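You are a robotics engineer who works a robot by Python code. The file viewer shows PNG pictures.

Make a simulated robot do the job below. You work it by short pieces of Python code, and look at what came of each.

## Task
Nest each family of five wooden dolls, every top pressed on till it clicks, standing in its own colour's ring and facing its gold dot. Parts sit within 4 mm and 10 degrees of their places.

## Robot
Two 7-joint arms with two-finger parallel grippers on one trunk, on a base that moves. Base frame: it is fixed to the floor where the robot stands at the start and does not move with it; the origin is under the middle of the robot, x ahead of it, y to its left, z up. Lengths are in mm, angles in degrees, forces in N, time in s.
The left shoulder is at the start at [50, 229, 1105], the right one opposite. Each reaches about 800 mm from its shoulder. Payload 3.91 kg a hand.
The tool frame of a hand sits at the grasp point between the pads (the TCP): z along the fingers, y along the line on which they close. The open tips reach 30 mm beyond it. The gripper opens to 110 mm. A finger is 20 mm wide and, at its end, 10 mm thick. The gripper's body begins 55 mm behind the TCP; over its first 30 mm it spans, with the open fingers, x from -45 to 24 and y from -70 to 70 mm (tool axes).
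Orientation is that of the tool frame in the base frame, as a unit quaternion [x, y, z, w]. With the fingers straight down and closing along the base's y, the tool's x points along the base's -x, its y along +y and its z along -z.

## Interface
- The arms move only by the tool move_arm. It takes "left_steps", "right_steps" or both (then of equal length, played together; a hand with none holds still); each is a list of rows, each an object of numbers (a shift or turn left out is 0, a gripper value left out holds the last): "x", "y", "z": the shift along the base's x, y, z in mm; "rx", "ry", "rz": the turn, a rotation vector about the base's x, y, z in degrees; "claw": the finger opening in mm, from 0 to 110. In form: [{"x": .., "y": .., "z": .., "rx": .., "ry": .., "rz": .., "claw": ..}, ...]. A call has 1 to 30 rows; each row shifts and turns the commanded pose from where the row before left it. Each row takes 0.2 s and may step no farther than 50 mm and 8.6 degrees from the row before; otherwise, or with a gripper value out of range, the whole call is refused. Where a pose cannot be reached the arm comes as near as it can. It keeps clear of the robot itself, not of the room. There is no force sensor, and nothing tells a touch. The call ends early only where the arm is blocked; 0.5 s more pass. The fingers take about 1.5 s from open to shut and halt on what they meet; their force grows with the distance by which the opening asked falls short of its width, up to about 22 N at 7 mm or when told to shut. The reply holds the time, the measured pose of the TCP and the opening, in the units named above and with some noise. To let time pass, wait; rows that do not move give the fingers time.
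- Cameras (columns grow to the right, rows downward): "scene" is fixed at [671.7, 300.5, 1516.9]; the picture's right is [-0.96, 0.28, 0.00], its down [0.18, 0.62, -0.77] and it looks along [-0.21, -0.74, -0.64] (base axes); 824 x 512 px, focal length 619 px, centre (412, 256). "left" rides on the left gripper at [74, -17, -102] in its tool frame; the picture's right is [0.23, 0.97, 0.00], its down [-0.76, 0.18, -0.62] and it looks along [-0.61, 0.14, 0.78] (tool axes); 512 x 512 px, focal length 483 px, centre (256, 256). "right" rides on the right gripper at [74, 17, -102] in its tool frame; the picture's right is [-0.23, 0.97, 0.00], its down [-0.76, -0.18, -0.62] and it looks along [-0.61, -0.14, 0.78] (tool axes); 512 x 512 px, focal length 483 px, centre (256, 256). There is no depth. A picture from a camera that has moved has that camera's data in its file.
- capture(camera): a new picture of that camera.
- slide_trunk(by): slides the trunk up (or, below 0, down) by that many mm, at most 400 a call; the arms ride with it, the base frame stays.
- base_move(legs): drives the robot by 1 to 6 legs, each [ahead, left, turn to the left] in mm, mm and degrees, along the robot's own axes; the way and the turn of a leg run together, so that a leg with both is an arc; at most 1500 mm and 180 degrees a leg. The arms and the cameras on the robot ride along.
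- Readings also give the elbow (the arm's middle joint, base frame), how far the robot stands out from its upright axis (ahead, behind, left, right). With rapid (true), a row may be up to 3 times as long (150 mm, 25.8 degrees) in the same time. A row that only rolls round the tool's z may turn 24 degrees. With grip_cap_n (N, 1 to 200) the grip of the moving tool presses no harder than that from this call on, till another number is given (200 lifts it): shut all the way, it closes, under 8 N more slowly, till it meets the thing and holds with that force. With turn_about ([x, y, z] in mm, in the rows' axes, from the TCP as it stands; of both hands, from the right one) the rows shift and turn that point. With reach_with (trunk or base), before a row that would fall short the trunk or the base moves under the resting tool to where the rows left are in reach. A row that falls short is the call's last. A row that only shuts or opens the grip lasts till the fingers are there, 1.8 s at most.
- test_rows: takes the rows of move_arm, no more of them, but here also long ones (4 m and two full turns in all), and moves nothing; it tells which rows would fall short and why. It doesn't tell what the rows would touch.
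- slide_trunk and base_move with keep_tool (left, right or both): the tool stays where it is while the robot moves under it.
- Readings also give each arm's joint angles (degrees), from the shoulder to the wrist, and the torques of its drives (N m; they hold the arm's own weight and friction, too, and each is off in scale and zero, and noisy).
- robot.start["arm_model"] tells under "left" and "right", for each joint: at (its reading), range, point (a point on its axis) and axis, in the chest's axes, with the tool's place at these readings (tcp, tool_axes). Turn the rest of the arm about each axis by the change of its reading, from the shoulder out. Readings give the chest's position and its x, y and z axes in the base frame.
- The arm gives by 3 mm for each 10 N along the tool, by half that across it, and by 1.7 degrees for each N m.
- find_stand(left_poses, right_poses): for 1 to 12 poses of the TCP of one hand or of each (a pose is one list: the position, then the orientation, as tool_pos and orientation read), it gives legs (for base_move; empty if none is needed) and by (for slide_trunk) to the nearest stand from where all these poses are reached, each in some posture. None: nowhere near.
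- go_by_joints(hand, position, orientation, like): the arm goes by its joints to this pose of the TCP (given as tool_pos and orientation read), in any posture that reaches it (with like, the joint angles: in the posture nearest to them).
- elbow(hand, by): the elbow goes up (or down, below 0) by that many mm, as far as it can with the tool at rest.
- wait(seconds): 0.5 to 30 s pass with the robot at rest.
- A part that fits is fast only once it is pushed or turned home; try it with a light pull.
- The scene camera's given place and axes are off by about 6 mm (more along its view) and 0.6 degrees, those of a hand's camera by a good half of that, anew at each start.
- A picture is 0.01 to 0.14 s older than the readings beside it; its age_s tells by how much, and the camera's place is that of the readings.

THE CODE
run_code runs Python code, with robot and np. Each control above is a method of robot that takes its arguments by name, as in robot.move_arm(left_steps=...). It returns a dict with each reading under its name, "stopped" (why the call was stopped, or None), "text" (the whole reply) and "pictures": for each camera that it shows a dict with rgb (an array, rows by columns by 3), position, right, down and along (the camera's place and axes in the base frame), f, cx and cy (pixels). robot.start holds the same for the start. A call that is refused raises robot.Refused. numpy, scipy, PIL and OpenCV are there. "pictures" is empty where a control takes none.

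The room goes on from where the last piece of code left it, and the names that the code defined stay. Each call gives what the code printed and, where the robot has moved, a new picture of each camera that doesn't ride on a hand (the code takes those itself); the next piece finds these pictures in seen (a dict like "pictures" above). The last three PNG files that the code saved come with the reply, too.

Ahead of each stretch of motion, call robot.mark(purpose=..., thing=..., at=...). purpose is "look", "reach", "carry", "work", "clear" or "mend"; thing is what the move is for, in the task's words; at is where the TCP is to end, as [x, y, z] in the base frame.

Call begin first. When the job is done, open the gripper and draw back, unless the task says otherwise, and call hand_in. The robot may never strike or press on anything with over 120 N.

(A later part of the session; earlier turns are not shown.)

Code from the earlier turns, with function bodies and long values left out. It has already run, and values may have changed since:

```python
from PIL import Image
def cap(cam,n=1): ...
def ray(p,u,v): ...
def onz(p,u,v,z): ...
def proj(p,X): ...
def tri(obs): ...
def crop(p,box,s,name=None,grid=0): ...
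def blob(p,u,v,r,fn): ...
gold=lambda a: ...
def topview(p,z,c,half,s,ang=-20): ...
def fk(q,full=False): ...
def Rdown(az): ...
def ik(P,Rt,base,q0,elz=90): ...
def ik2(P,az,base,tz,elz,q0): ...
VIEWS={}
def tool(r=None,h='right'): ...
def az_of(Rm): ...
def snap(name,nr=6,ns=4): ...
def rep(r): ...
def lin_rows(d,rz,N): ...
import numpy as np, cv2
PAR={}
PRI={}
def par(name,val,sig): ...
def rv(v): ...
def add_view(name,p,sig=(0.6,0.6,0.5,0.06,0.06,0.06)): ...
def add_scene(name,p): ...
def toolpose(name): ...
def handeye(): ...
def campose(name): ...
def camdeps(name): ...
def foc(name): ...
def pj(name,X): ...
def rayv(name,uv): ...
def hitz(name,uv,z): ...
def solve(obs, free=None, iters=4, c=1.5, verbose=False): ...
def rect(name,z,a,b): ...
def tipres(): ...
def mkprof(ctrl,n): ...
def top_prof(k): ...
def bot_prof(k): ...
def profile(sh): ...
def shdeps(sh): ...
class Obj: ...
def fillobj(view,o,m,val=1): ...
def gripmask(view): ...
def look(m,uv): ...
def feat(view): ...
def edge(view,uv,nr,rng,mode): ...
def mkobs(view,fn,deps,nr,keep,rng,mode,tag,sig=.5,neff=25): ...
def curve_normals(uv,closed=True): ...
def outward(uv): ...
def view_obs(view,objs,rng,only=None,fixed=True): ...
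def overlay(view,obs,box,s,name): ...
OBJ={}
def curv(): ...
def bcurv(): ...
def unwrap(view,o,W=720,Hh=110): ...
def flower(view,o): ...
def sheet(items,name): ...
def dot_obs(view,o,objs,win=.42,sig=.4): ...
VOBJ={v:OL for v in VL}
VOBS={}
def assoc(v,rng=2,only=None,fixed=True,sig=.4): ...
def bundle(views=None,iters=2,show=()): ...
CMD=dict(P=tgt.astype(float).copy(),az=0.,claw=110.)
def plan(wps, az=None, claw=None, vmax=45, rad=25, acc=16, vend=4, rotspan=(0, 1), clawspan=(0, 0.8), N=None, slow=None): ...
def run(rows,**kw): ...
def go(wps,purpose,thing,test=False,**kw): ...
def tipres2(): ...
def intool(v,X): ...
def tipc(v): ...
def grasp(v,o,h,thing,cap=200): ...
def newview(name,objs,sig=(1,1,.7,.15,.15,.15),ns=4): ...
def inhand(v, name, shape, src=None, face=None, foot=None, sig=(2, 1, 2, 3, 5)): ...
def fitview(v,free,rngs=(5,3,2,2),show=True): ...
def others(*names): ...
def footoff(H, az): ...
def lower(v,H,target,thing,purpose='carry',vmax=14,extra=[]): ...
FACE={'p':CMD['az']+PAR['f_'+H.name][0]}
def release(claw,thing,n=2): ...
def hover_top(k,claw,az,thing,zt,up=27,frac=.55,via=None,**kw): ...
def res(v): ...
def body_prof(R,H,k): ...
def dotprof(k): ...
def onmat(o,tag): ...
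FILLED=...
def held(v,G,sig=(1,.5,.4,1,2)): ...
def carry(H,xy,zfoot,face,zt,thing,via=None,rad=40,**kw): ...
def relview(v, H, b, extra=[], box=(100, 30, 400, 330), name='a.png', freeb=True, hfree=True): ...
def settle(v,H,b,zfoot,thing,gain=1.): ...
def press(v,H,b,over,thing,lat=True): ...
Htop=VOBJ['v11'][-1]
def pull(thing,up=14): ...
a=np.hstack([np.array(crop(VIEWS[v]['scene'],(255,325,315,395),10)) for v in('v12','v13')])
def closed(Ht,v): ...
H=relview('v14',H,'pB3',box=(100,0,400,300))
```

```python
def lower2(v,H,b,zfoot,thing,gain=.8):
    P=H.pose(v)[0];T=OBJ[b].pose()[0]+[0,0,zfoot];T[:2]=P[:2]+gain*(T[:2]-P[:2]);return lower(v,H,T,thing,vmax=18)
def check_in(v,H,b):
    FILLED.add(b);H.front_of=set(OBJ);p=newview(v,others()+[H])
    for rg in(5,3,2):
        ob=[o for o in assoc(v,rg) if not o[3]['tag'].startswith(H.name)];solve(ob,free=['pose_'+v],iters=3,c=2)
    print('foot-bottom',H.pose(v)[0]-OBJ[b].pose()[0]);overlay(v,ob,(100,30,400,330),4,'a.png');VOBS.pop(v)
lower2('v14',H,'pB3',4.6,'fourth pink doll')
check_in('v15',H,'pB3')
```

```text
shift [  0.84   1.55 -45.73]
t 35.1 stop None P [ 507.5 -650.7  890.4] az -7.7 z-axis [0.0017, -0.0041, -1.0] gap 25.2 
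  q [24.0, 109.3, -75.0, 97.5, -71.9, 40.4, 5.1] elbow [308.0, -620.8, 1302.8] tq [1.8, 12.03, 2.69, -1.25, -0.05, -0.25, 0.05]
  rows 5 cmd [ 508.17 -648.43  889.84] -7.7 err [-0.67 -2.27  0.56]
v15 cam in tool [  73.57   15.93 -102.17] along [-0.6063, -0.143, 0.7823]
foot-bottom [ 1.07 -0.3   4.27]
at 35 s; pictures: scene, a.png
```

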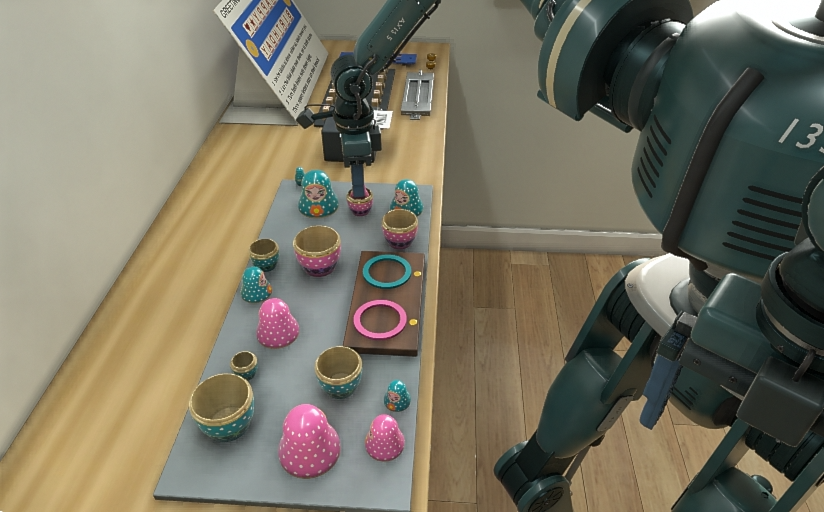

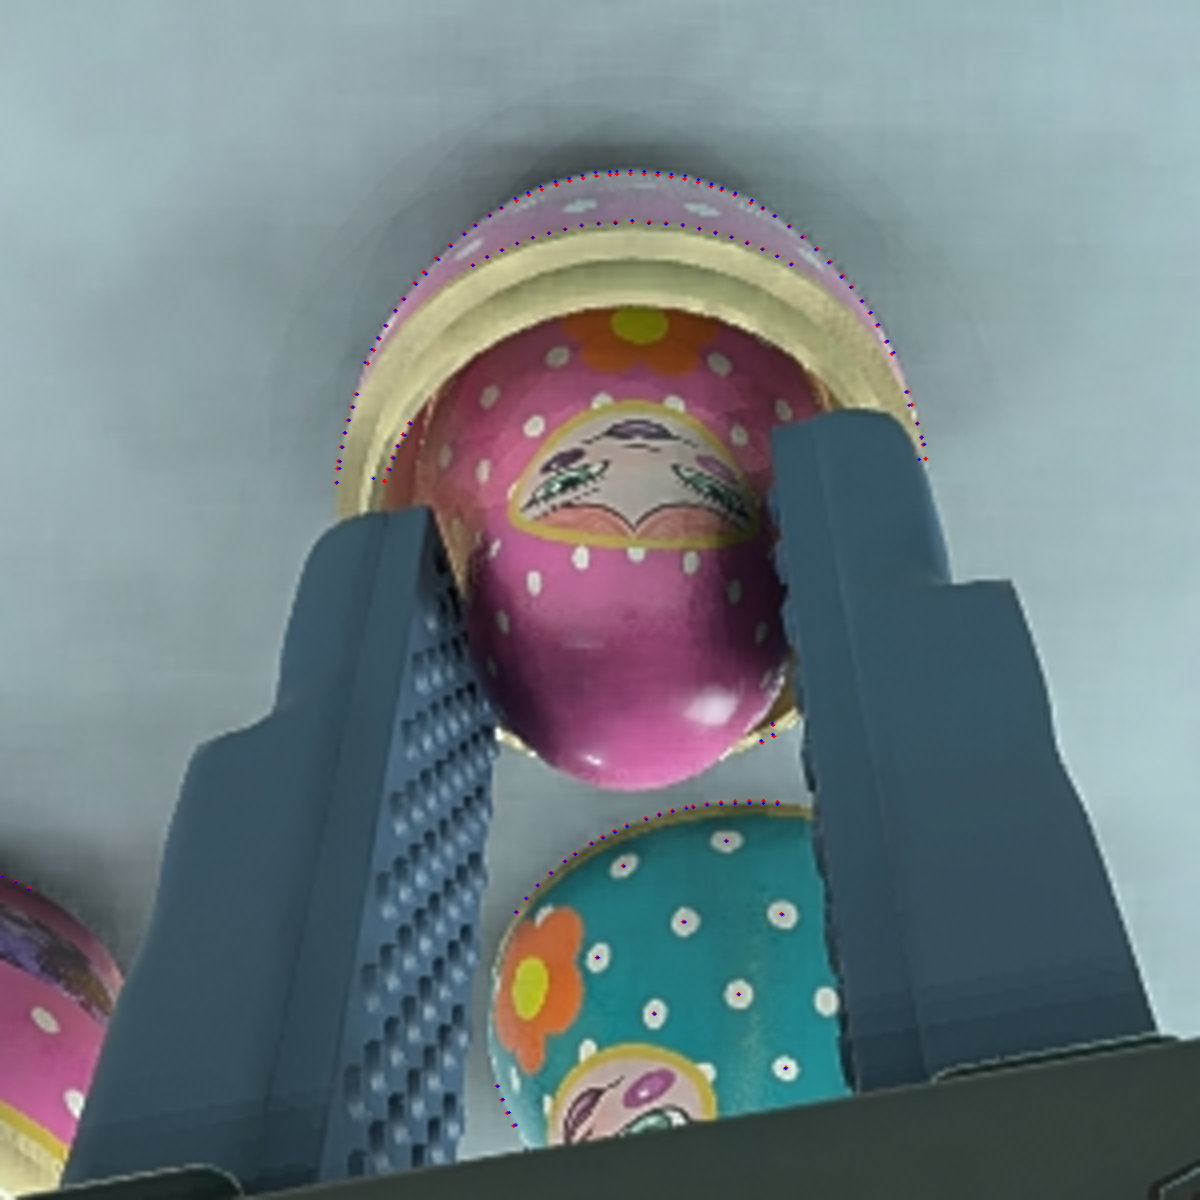

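```python
FACE['p']=CMD['az']+PAR['f_'+H.name][0]
release(38,'fourth pink doll')
hover_top('pT3',50,-8,'top of the third pink doll',940,slow=(12,9))
def topview_fit(v,k):
    p=newview(v,others());fitview(v,[],rngs=(5,3),show=False);ob=fitview(v,['o_'+k,'f_'+k],rngs=(3,2,2));print('flower',flower(v,OBJ[k]));overlay(v,ob,(0,0,512,360),3,'a.png')
topview_fit('v16','pT3')
```

```text
t 35.6 stop None P [ 507.5 -650.7  890.3] az -7.7 z-axis [0.0017, -0.0041, -1.0] gap 38.4 
  q [24.0, 109.3, -75.0, 97.6, -72.0, 40.3, 5.2] elbow [308.0, -620.8, 1302.8] tq [1.92, 12.01, 2.86, -1.7, 0.03, -0.1, -0.02]
  rows 1 cmd [ 508.17 -648.43  889.84] -7.7 err [-0.67 -2.27  0.46]
t 39.4 stop None P [ 583.7 -145.4  901.3] az -7.8 z-axis [-0.0019, 0.0021, -1.0] gap 50.3 
  q [47.5, 35.2, -63.4, 108.2, -122.3, 99.0, 84.5] elbow [499.9, -430.9, 1056.2] tq [12.56, 1.62, 3.74, 3.28, 0.01, -0.15, -0.02]
  rows 17 cmd [ 582.6  -144.77  900.81] -8.0 err [ 1.1  -0.63  0.49]
v16 cam in tool [  72.67   17.59 -101.69] along [-0.6064, -0.1401, 0.7828]
pose_v16 [-0.08 -1.03 -0.37  0.02  0.1   0.  ] [0.12 0.13 0.09 0.07 0.07 0.07]
o_pT3 [ 582.44 -144.94] [0.08 0.07]
f_pT3 [-23.67] [0.15]
[('tB2:sil', 13, 0.14), ('pT3:sil', 123, 0.3), ('tT4:sil', 81, 0.48), ('mat1', 9, 0.48), ('mat2', 18, 0.27), ('pT3:dots', 22, 0.2), ('tT4:dots', 19, 0.14)]
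flower (np.float64(-23.8), 280, np.float64(0.998))
at 39 s; pictures: scene, a.png
```

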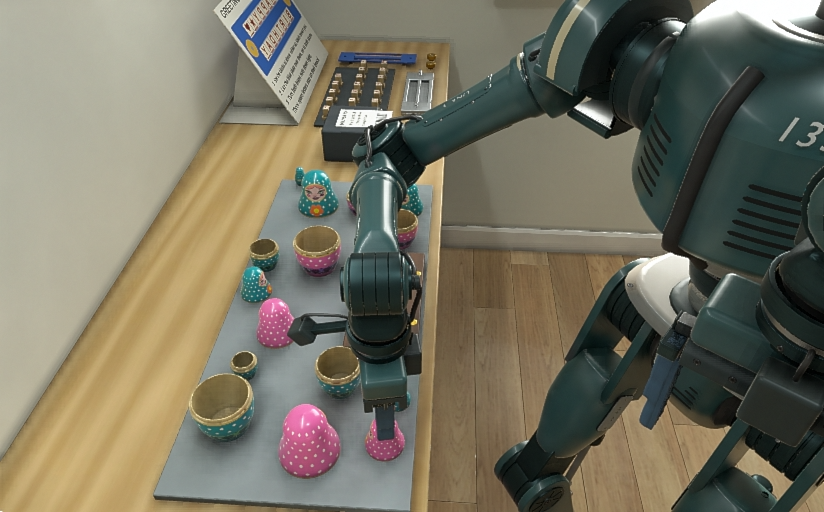

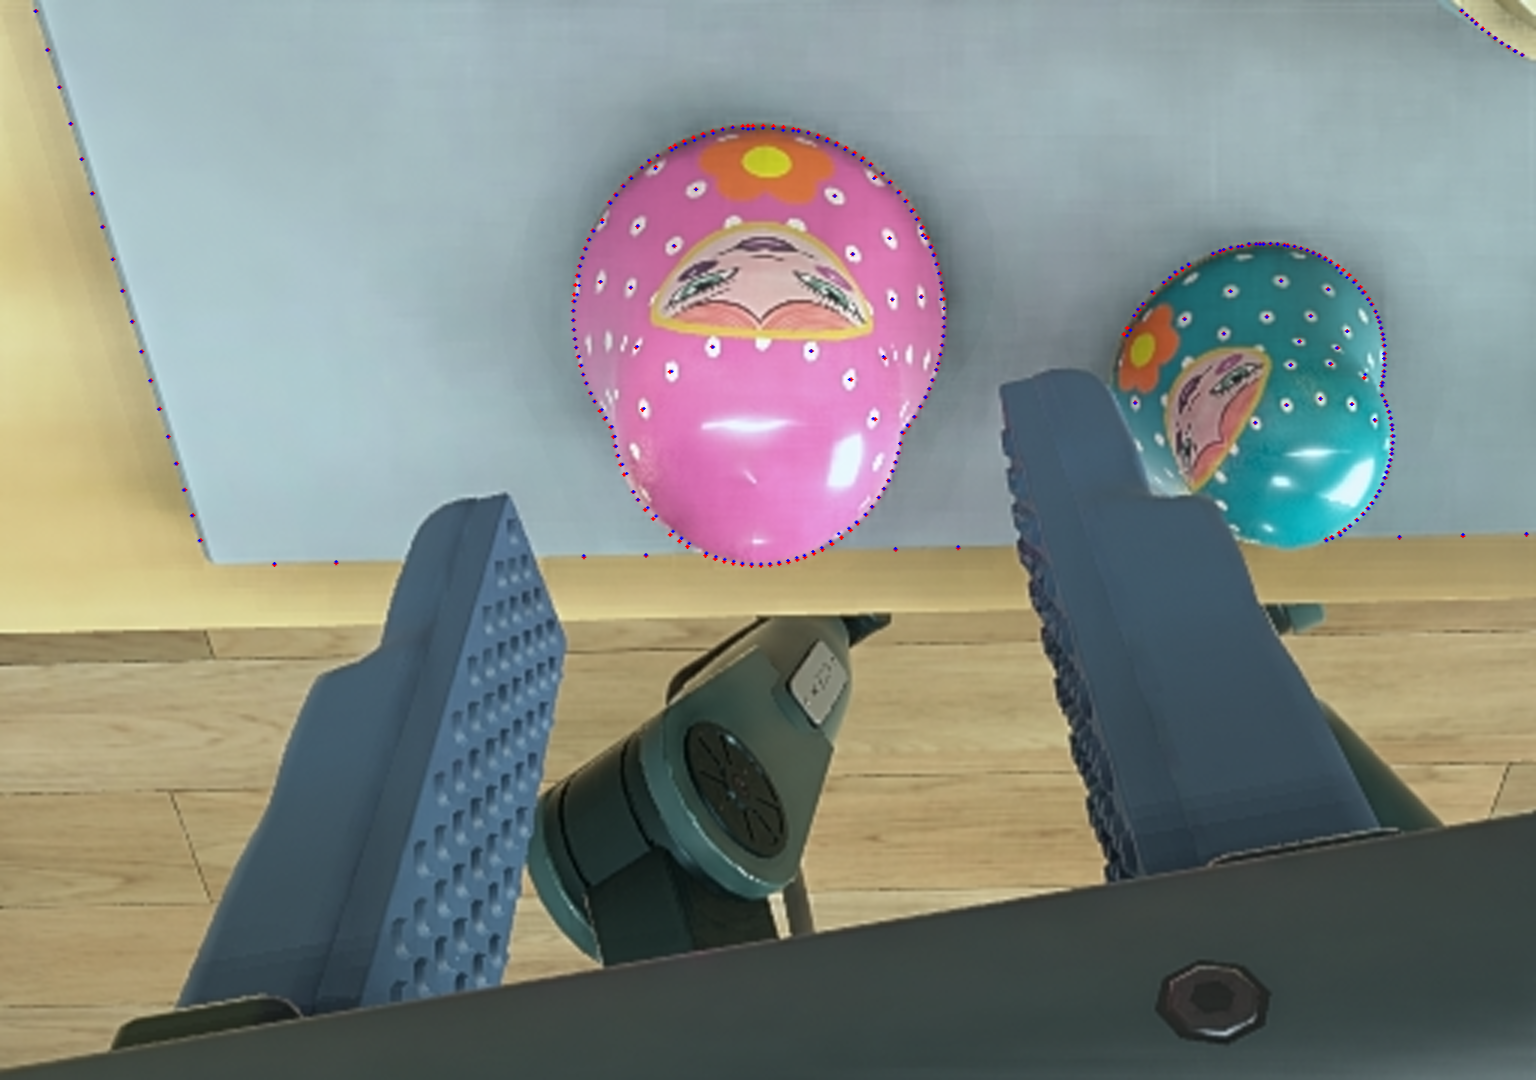

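```python
def take(vh,k,vg,thing,frac=.53):
    s=k[2]
    bundle(iters=2);assoc(vh);bundle(iters=1,show=('he','zm','T'+s,'o_'+k))
    grasp(vh,OBJ[k],PAR['T'+s][1]*frac,thing,cap=200)
    G=onmat(OBJ[k],'g');newview(vg,others(k)+[G]);fitview(vg,[],rngs=(5,3),show=False);fitview(vg,[G.p,'f_'+G.name],rngs=(4,3,2),show=False)
    bundle(iters=2);assoc(vg);bundle(iters=1,show=('T'+s,G.p,'pose_'+vg));res(vg)
    print('foot in tool',intool(vg,G.pose()[0]));overlay(vg,VOBS[vg],(80,0,430,330),3,'a.png')
    H=held(vg,G);del OBJ[k];return H
H=take('v16','pT3','v17','top of the third pink doll')
```

```text
he [-0.38  0.24 -4.59 -0.05 -0.12  0.15] [0.23 0.16 0.33 0.04 0.05 0.05]
zm [811.09] [0.35]
T3 [24.86 50.89] [0.07 0.59]
o_pT3 [ 582.45 -144.67] [0.36 0.33]
shift [ -0.32   1.67 -32.85]
t 41.3 stop None P [ 582.6 -142.6  868.2] az -7.8 z-axis [-0.0021, -0.0019, -1.0] gap 34.9 
  q [45.0, 34.3, -65.5, 105.0, -125.7, 94.8, 83.3] elbow [488.8, -426.0, 1042.4] tq [12.9, 1.82, 3.81, 3.69, 0.04, -0.03, 0.02]
  rows 6 cmd [ 582.28 -143.1   867.96] -8.0 err [0.32 0.5  0.24]
v17 cam in tool [  73.15   18.34 -101.3 ] along [-0.6068, -0.1441, 0.7817]
T3 [24.8  51.07] [0.07 0.58]
o_pT3g [ 582.35 -143.86] [0.35 0.32]
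pose_v17 [-0.85 -0.71 -0.8   0.06  0.07  0.06] [0.4  0.33 0.24 0.07 0.09 0.09]
[('tT4:sil', 102, 0.34), ('pT3g:sil', 72, 0.3), ('mat1', 4, 0.17), ('mat2', 11, 0.07), ('tT4:dots', 21, 0.08), ('pT3g:dots', 20, 0.16)]
foot in tool [ 1.28 -0.01 55.87]
at 41 s; pictures: scene, a.png
```

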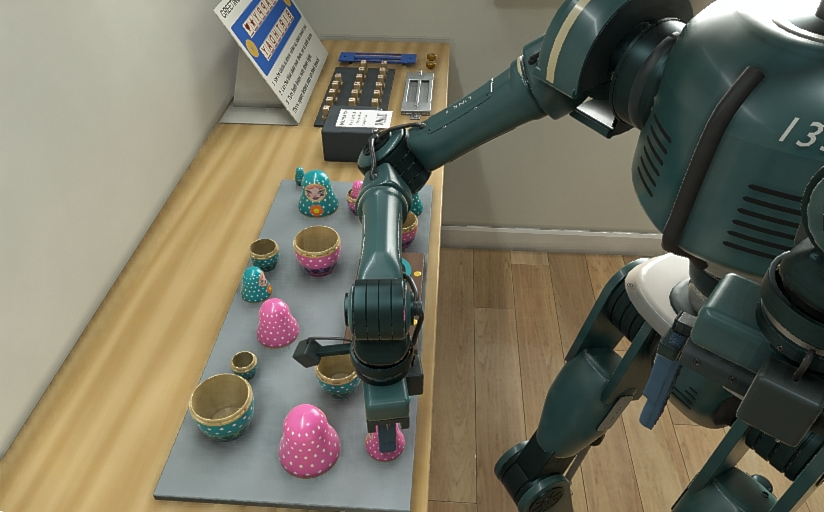

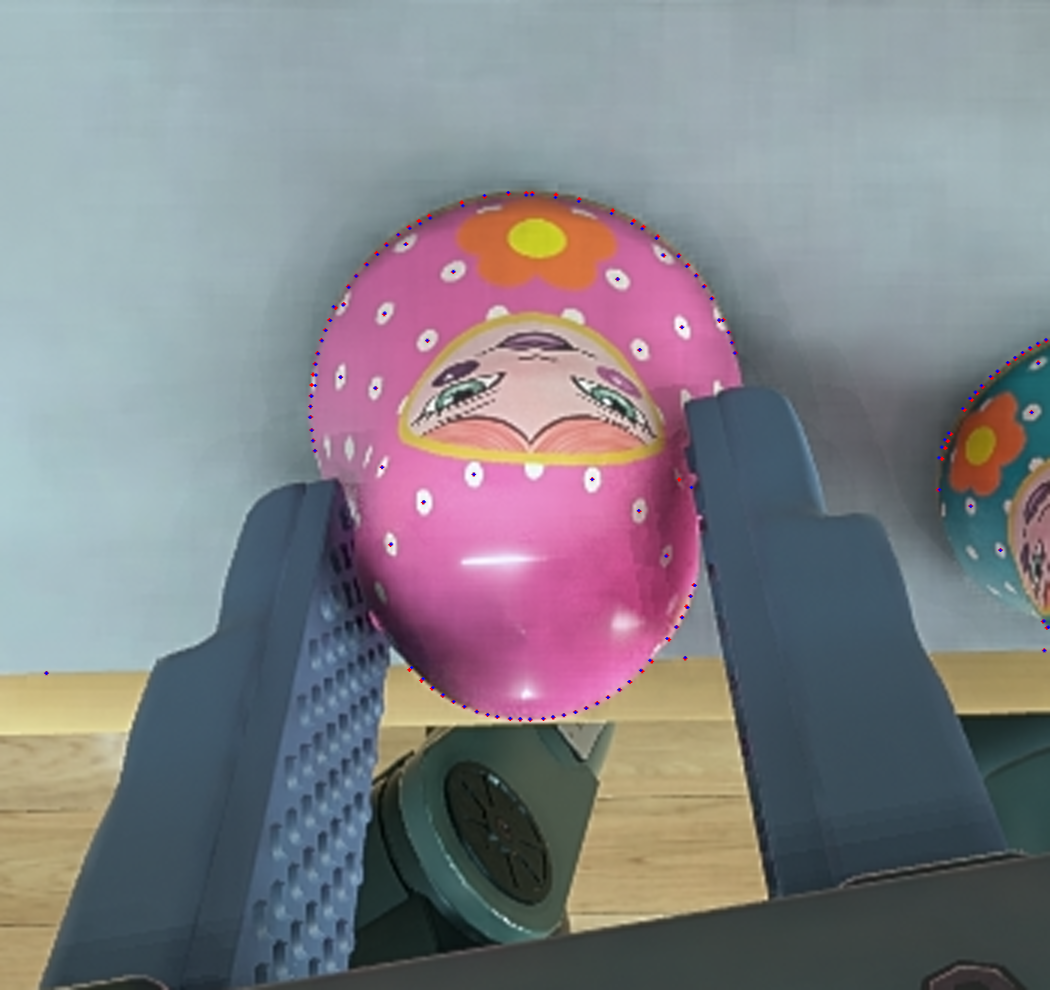

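```python
carry(H,PAR['o_pB3'],48,FACE['p'],102,'top of the third pink doll',rad=35)
H=relview('v18',H,'pB3',box=(100,0,400,300))
```

```text
t 45.5 stop None P [ 504.6 -649.7  913.2] az -7.8 z-axis [-0.0021, -0.0019, -1.0] gap 34.5 
  q [41.2, 111.8, -83.5, 99.7, -76.8, 49.0, 6.1] elbow [279.3, -623.8, 1300.1] tq [0.63, 9.42, 3.22, -1.68, -0.03, -0.19, 0.02]
  rows 19 cmd [ 504.45 -649.45  915.07] -7.8 err [ 0.15 -0.25 -1.87]
v18 cam in tool [  74.96   19.81 -103.3 ] along [-0.6065, -0.1424, 0.7822]
pose_v18 [-0.15  0.53  0.42  0.02  0.01 -0.03] [0.16 0.13 0.13 0.06 0.08 0.06]
o_pT3h11 [ 1.15 -0.03 55.64  0.08 -0.14] [0.07 0.06 0.19 0.11 0.14]
f_pT3h11 [-15.97] [0.14]
o_pB3 [ 505.62 -649.69] [0.11 0.1 ]
[('tT2:sil', 23, 0.36), ('pB3:sil', 49, 0.35), ('pB3:seam', 13, 0.18), ('pB2:sil', 44, 0.17), ('pB2:rim', 57, 0.08), ('pB2:seam', 20, 0.05), ('pT3h11:sil', 84, 0.3), ('mat3', 30, 0.13), ('tT2:dots', 15, 0.13), ('pT3h11:dots', 19, 0.19)]
foot-bottom [ 0.19 -1.   47.41] tilt [ 0.22 -0.09] face -23.7
at 46 s; pictures: scene, a.png
```

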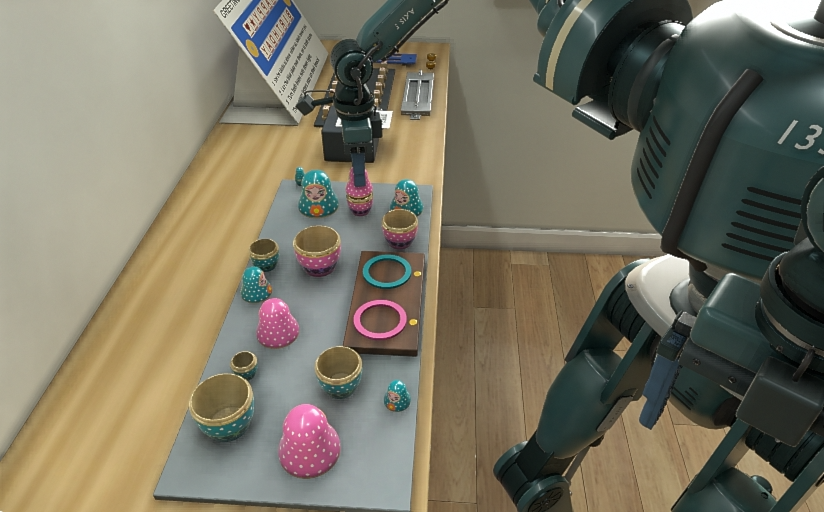

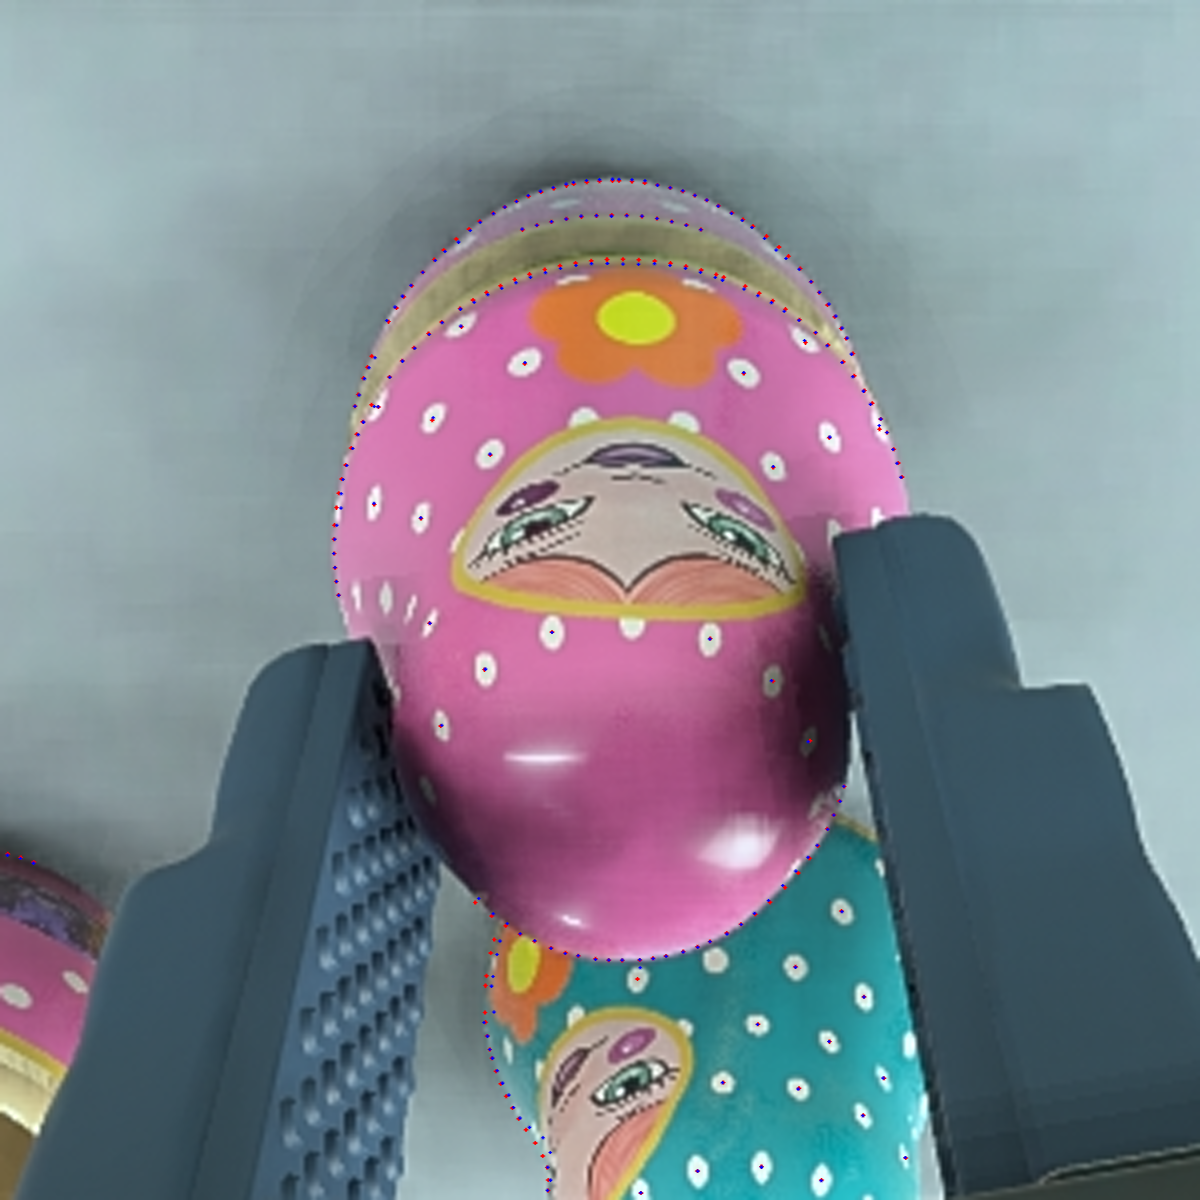

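```python
def seated(v,H,b,prev):
    H=inhand(prev,H.name[:3],H.shape,H,sig=(1,.5,1.,1,2));p=newview(v,others()+[H])
    PRI[OBJ[b].p]=(PAR[OBJ[b].p].copy(),np.array([1.,1.]))
    for rg,fr in((5,[]),(3,[H.p,'f_'+H.name,OBJ[b].p]),(2,[H.p,'f_'+H.name,OBJ[b].p]),(2,[H.p,'f_'+H.name,OBJ[b].p])):
        ob=[o for o in assoc(v,rg) if o[3]['tag']!=H.name+':sil'];solve(ob,free=['pose_'+v]+fr,iters=3,c=2)
    P,R=H.pose(v);print('in hand',PAR[H.p],'foot-bottom',P-OBJ[b].pose()[0],'seat',PAR['B'+b[2]][1],'tilt',np.degrees(R[:2,2]),'face %.1f'%(az_of(R)+PAR['f_'+H.name][0]))
    VOBS.pop(v);crop(p,(100,0,400,300),4,'a.png')
    u,w=pj('s0',OBJ[b].pose()[0]+[0,0,PAR['B'+b[2]][1]]).astype(int);crop(p['scene'],(u-45,w-45,u+45,w+45),8,'b.png');return H
def off(v,H,b): return np.linalg.norm((H.pose(v)[0]-OBJ[b].pose()[0])[:2])
settle('v18',H,'pB3',42.6,'top of the third pink doll',gain=.9)
H=relview('v19',H,'pB3',box=(100,0,400,300))
if off('v19',H,'pB3')<.8:
    press('v19',H,'pB3',5,'top of the third pink doll');Htop=seated('v20',H,'pB3','v19')
```

```text
shift [-0.18  0.9  -4.81]
t 46.2 stop None P [ 502.8 -648.5  909.7] az -7.7 z-axis [-0.002, 0.0001, -1.0] gap 34.5 
  q [41.0, 111.5, -83.9, 99.8, -77.1, 48.2, 6.5] elbow [277.9, -623.3, 1296.5] tq [0.95, 9.74, 3.43, -1.12, -0.01, -0.2, 0.05]
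  rows 2 cmd [ 504.27 -648.55  910.26] -7.8 err [-1.47  0.05 -0.56]
v19 cam in tool [  74.95   17.83 -102.05] along [-0.6073, -0.1425, 0.7816]
pose_v19 [ 0.43 -0.23  0.36 -0.08 -0.04 -0.04] [0.15 0.13 0.12 0.05 0.08 0.06]
o_pT3h12 [ 1.17 -0.03 55.56  0.07 -0.17] [0.07 0.06 0.2  0.11 0.14]
f_pT3h12 [-16.] [0.14]
o_pB3 [ 505.62 -649.65] [0.11 0.1 ]
[('tT2:sil', 20, 0.37), ('pB3:sil', 53, 0.31), ('pB3:seam', 13, 0.11), ('pB2:sil', 36, 0.22), ('pB2:rim', 50, 0.09), ('pB2:seam', 20, 0.07), ('pT3h12:sil', 86, 0.31), ('mat3', 30, 0.16), ('tT2:dots', 15, 0.11), ('pT3h12:dots', 19, 0.19)]
foot-bottom [-0.93  0.35 43.35] tilt [ 0.25 -0.05] face -23.7
at 46 s; pictures: scene, a.png
```

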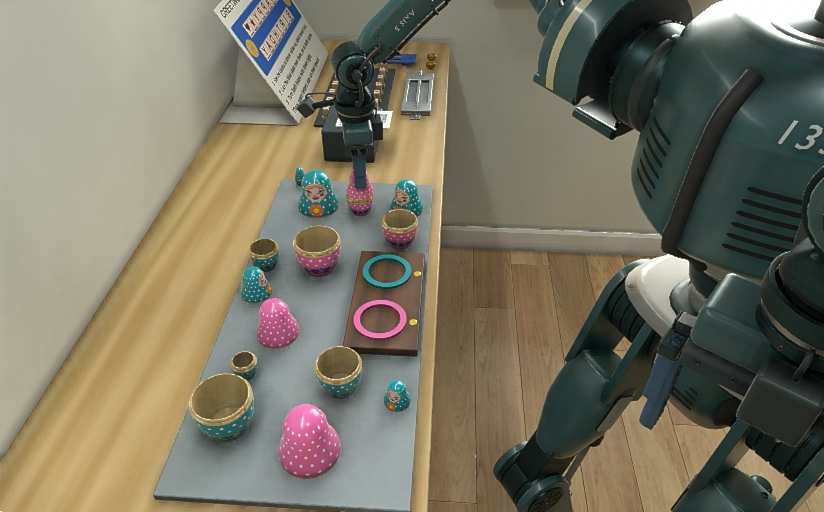

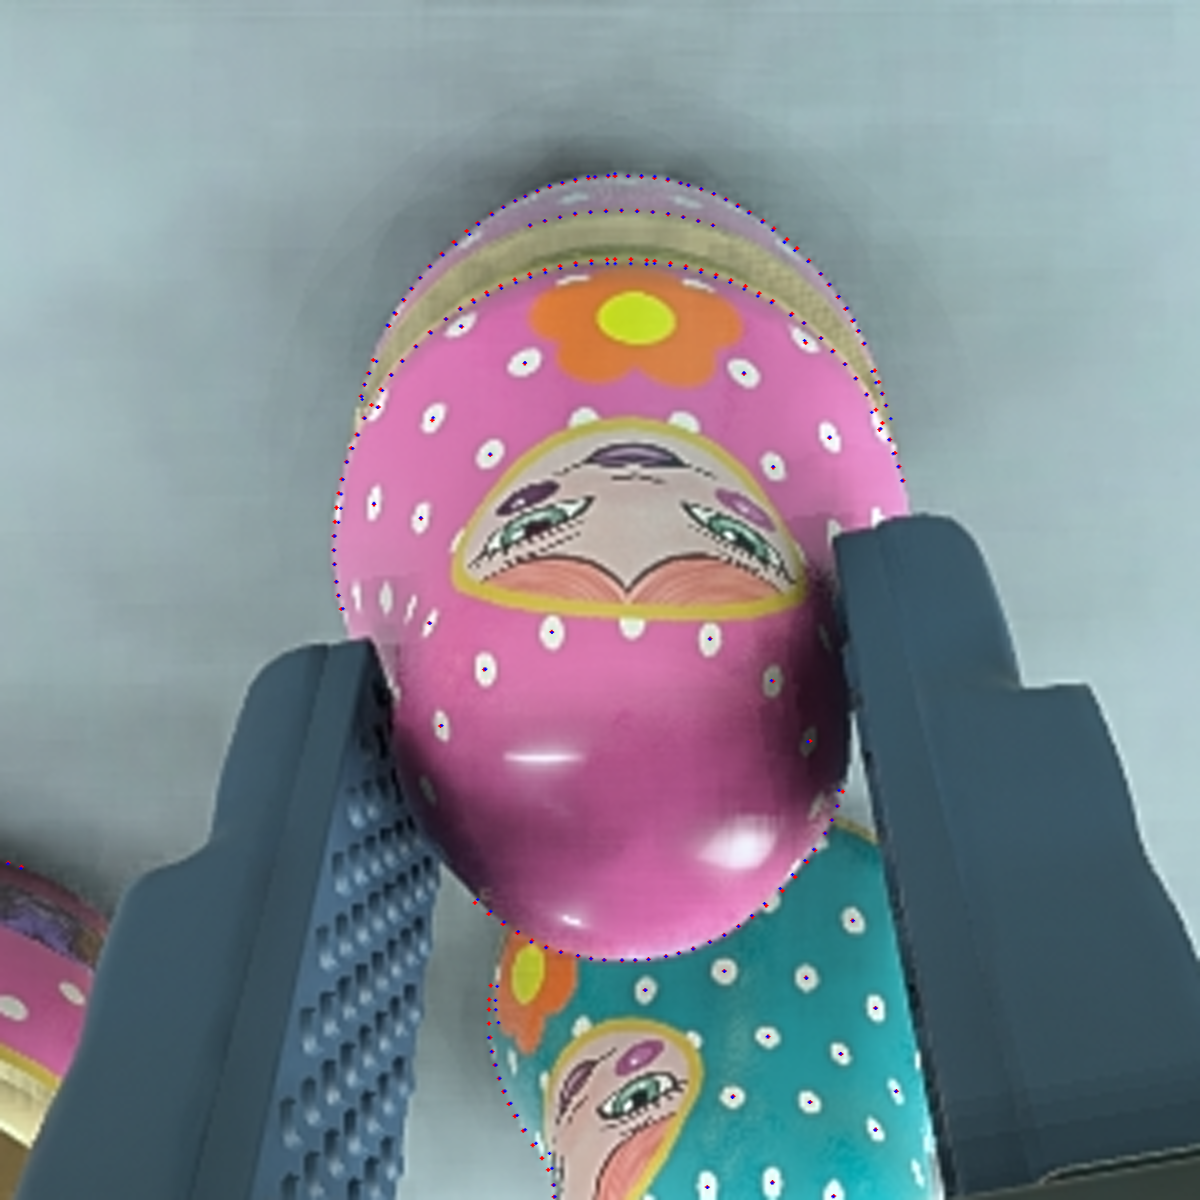

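```python
def press(v,H,b,over,thing,gain=.85):
    seat=PAR['B'+b[2]][1];d=OBJ[b].pose()[0]+[0,0,seat-over]-H.pose(v)[0];d[:2]*=gain;rows=[];dz=d[2]
    if np.linalg.norm(d[:2])<.4: d[:2]=0
    else: rows=[dict(x=float(d[0]),y=float(d[1]),z=-1.2)];dz+=1.2
    print('shift',d);n_=int(np.ceil(-dz/3))
    rows+=[dict(z=float(dz/n_)) for _ in range(n_)]+[dict(z=0.)]
    robot.mark(purpose='work',thing=thing,at=(CMD['P']+d).tolist());return run(rows)
press('v19',H,'pB3',5,'top of the third pink doll');Htop=seated('v20',H,'pB3','v19')
```

```text
shift [  0.79  -0.3  -12.14]
t 47.7 stop None P [ 505.  -649.1  902.3] az -7.8 z-axis [0.0, -0.0, -1.0] gap 34.5 
  q [40.6, 110.3, -84.5, 98.8, -77.2, 47.2, 6.5] elbow [281.3, -623.6, 1291.8] tq [-0.21, 7.48, 2.15, -1.02, -0.07, -0.29, 0.05]
  rows 6 cmd [ 505.07 -648.85  898.12] -7.8 err [-0.07 -0.25  4.18]
v20 cam in tool [  73.49   17.8  -102.5 ] along [-0.6067, -0.1415, 0.7822]
in hand [ 1.14 -0.03 55.93  0.04 -0.05] foot-bottom [-0.11  0.02 35.65] seat 36.21210310885959 tilt [-0.02  0.04] face -23.7
at 48 s; pictures: scene, a.png, b.png
```

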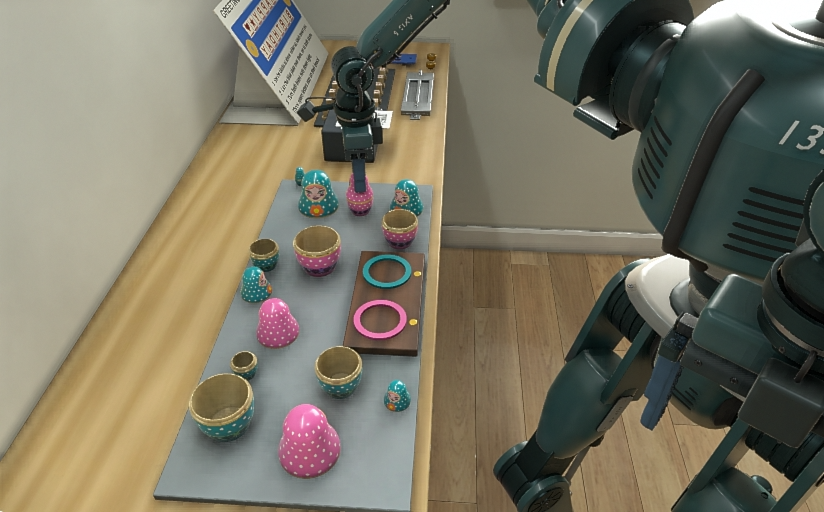

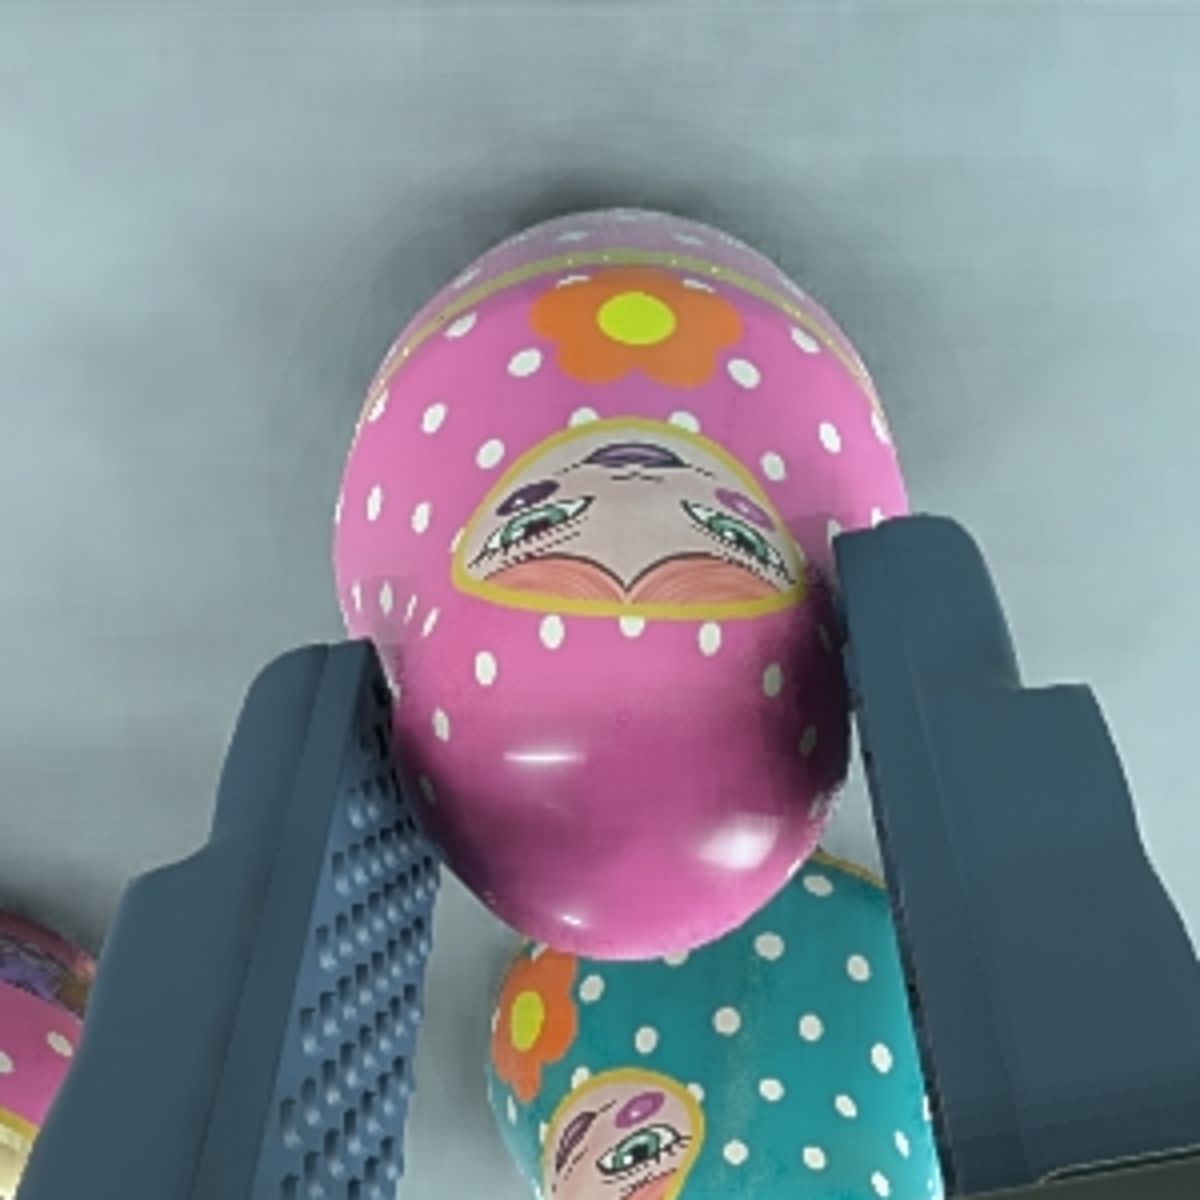

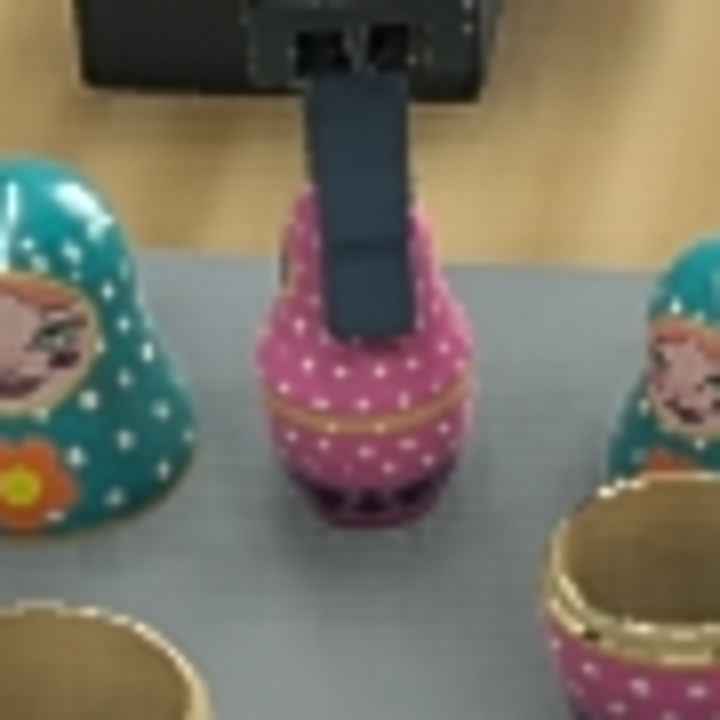

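```python
def pullcheck(v,prev,b,thing):
    pull(thing,15);p=snap(v)
    Image.fromarray(np.hstack([np.array(crop(VIEWS[w],(140,0,380,240),3)) for w in(prev,v)])).save('a.png')
    u,w=pj('s0',OBJ[b].pose()[0]+[0,0,PAR['B'+b[2]][1]]).astype(int)
    Image.fromarray(np.hstack([np.array(crop(VIEWS[x]['scene'],(u-45,w-45,u+45,w+45),7)) for x in(prev,v)])).save('b.png')
pullcheck('v21','v20','pB3','third pink doll')
sheet([(v,OBJ['pT2']) for v in('s0','v2','v6','v10')],'c.png')
for f in(-75,-70,-65,-60,-55,-50,-45):
    par('f_pT2',f,10);dob=[o for v in('s0','v1','v2') for o in dot_obs(v,OBJ['pT2'],VOBJ[v])];solve(dob,free=['f_pT2']);print(f,PAR['f_pT2'],sum(len(o[3]['me']) for o in dob))
```

```text
t 48.6 stop None P [ 505.4 -650.2  912.9] az -7.8 z-axis [-0.002, 0.0001, -1.0] gap 34.5 
  q [40.7, 111.8, -83.2, 99.8, -76.7, 48.7, 6.2] elbow [276.6, -622.9, 1298.0] tq [2.06, 9.98, 3.56, -1.37, 0.11, 0.02, -0.05]
  rows 3 cmd [ 505.07 -648.85  913.12] -7.8 err [ 0.33 -1.35 -0.22]
v21 cam in tool [  73.46   17.58 -101.34] along [-0.6072, -0.142, 0.7816]
pT2 s0 None
pT2 v2 None
pT2 v6 None
pT2 v10 None
-75 [-78.23] 108
-70 [-78.22] 104
-65 [-55.79] 113
-60 [-55.78] 110
-55 [-55.74] 109
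-50 [-55.72] 106
-45 [-55.5] 97
at 49 s; pictures: scene, a.png, b.png, c.png
```

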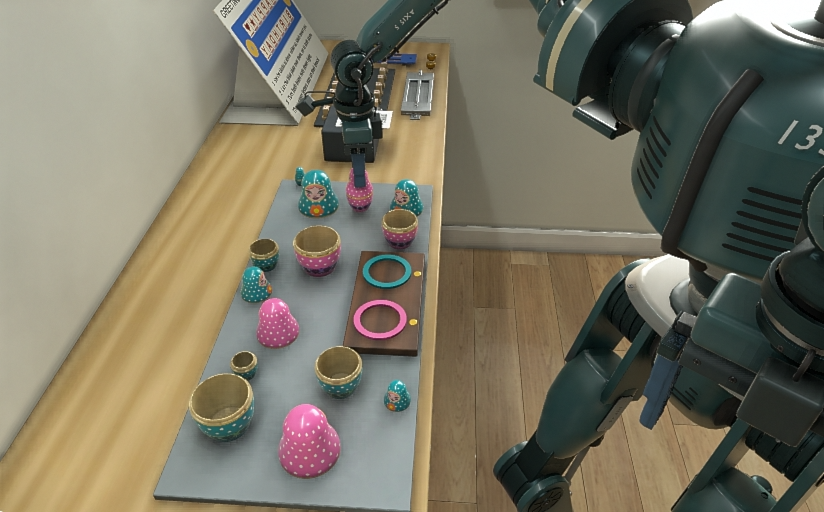

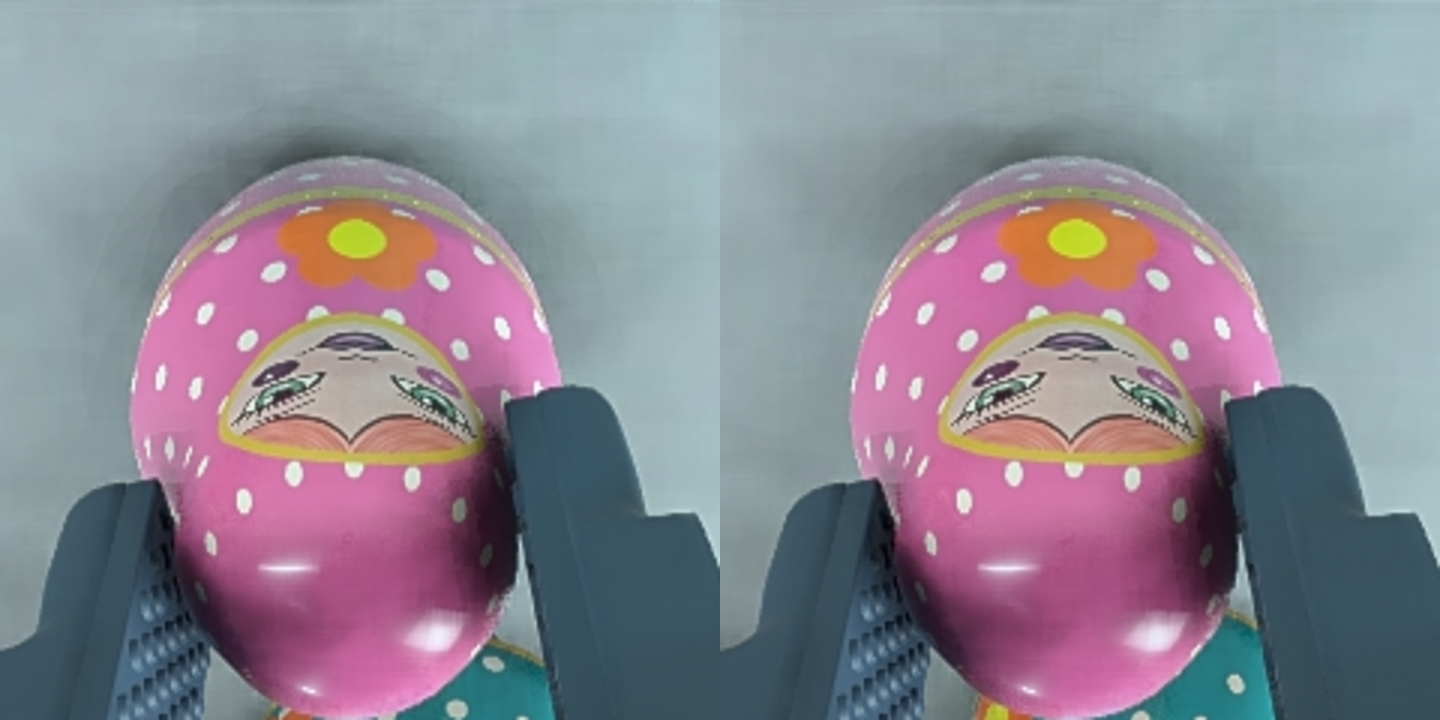

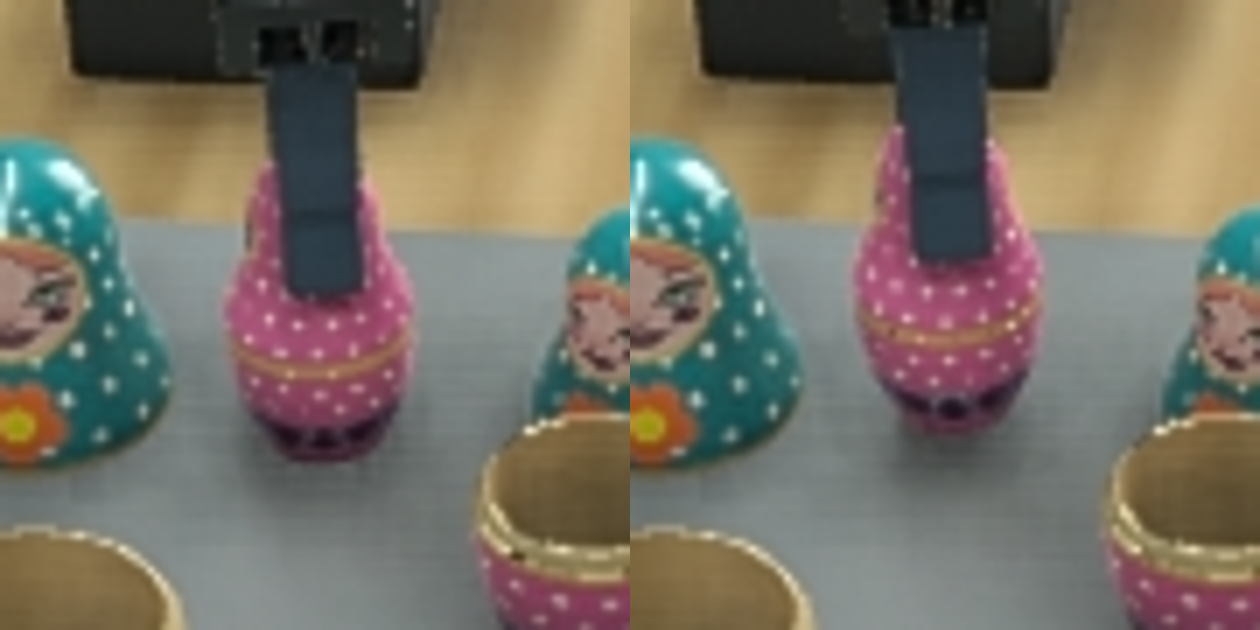

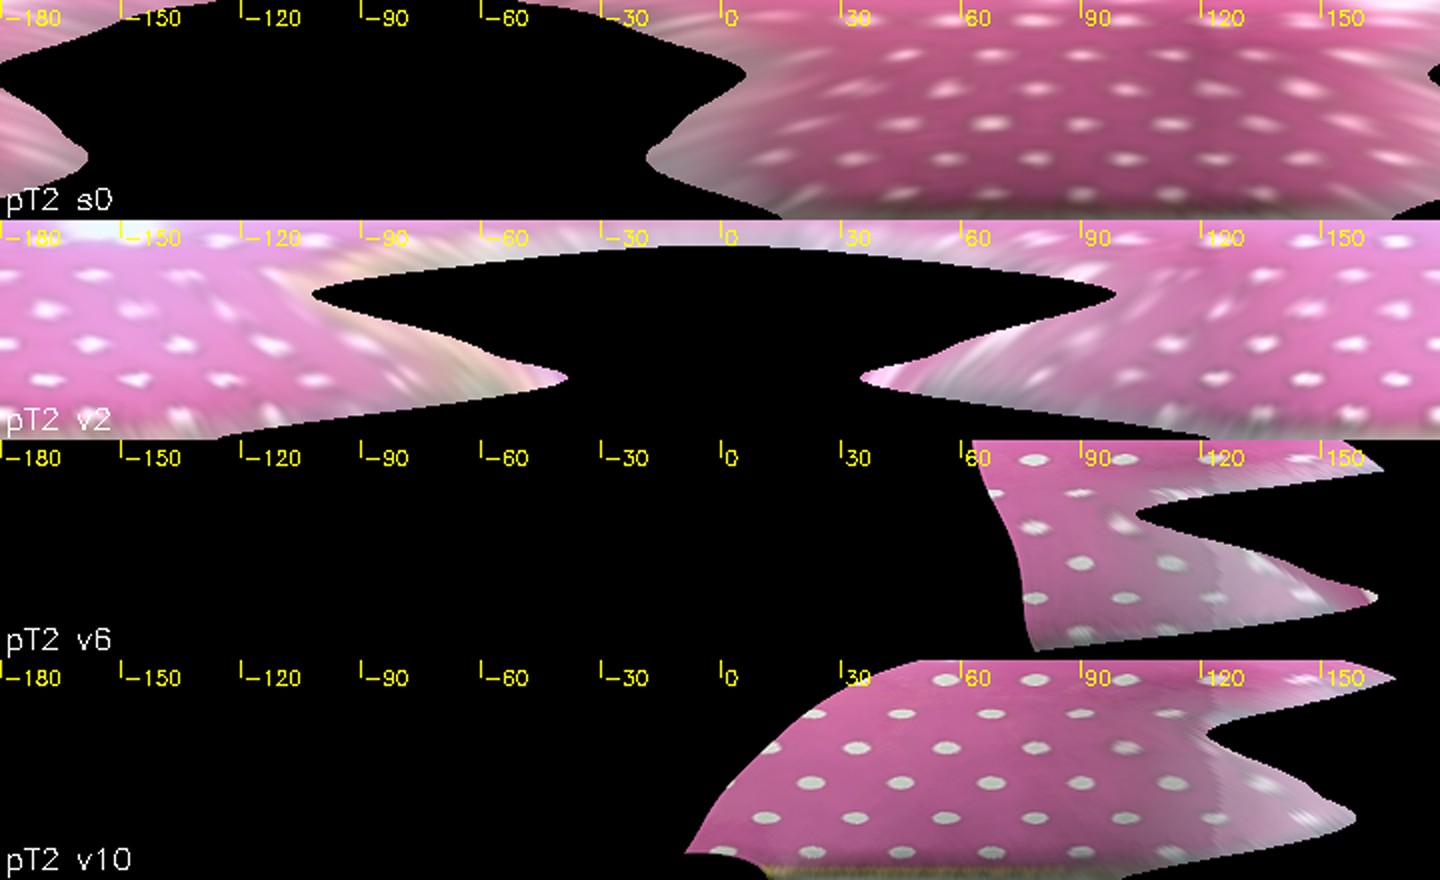

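```python
par('f_pT2',-55.75,4)
H=closed(Htop,'v20');del OBJ['pB3']
carry(H,PAR['o_pB2'],60,PAR['f_pT2'][0],78,'third pink doll',rad=30,rotspan=(.2,.9))
H=relview('v22',H,'pB2',box=(100,0,400,300))
```

```text
t 50.6 stop None P [ 456.2 -540.7  962.1] az -39.8 z-axis [-0.0024, 0.0051, -1.0] gap 34.5 
  q [38.3, 123.7, -77.2, 128.6, -87.3, 48.5, 61.4] elbow [238.5, -607.5, 1350.5] tq [-0.47, 7.85, 2.86, -0.82, -0.02, -0.2, 0.04]
  rows 8 cmd [ 456.44 -538.69  963.35] -39.8 err [-0.24 -2.01 -1.25]
v22 cam in tool [  74.77   17.37 -101.43] along [-0.6061, -0.1434, 0.7824]
pose_v22 [ 0.42  0.19  0.56 -0.02 -0.03 -0.02] [0.22 0.13 0.16 0.05 0.08 0.02]
o_pT3h15 [ 1.24 -0.02 91.86  0.01 -0.05] [0.09 0.1  0.2  0.09 0.11]
f_pT3h15 [-16.05] [0.14]
o_pB2 [ 457.64 -539.36] [0.09 0.08]
[('tT2:sil', 49, 0.31), ('pB2:sil', 77, 0.21), ('pB2:rim', 60, 0.09), ('pB2:floor', 19, 0.15), ('pT3h15:sil', 85, 0.32), ('ringT0', 37, 0.18), ('ringT1', 34, 0.09), ('ringP0', 11, 0.11), ('ringP1', 7, 0.28), ('dotP', 20, 0.16), ('mat1', 19, 0.28), ('board1', 27, 0.43), ('pT3h15:dots', 19, 0.11)]
foot-bottom [ 0.12 -1.79 59.29] tilt [ 0.11 -0.33] face -55.9
at 51 s; pictures: scene, a.png
```

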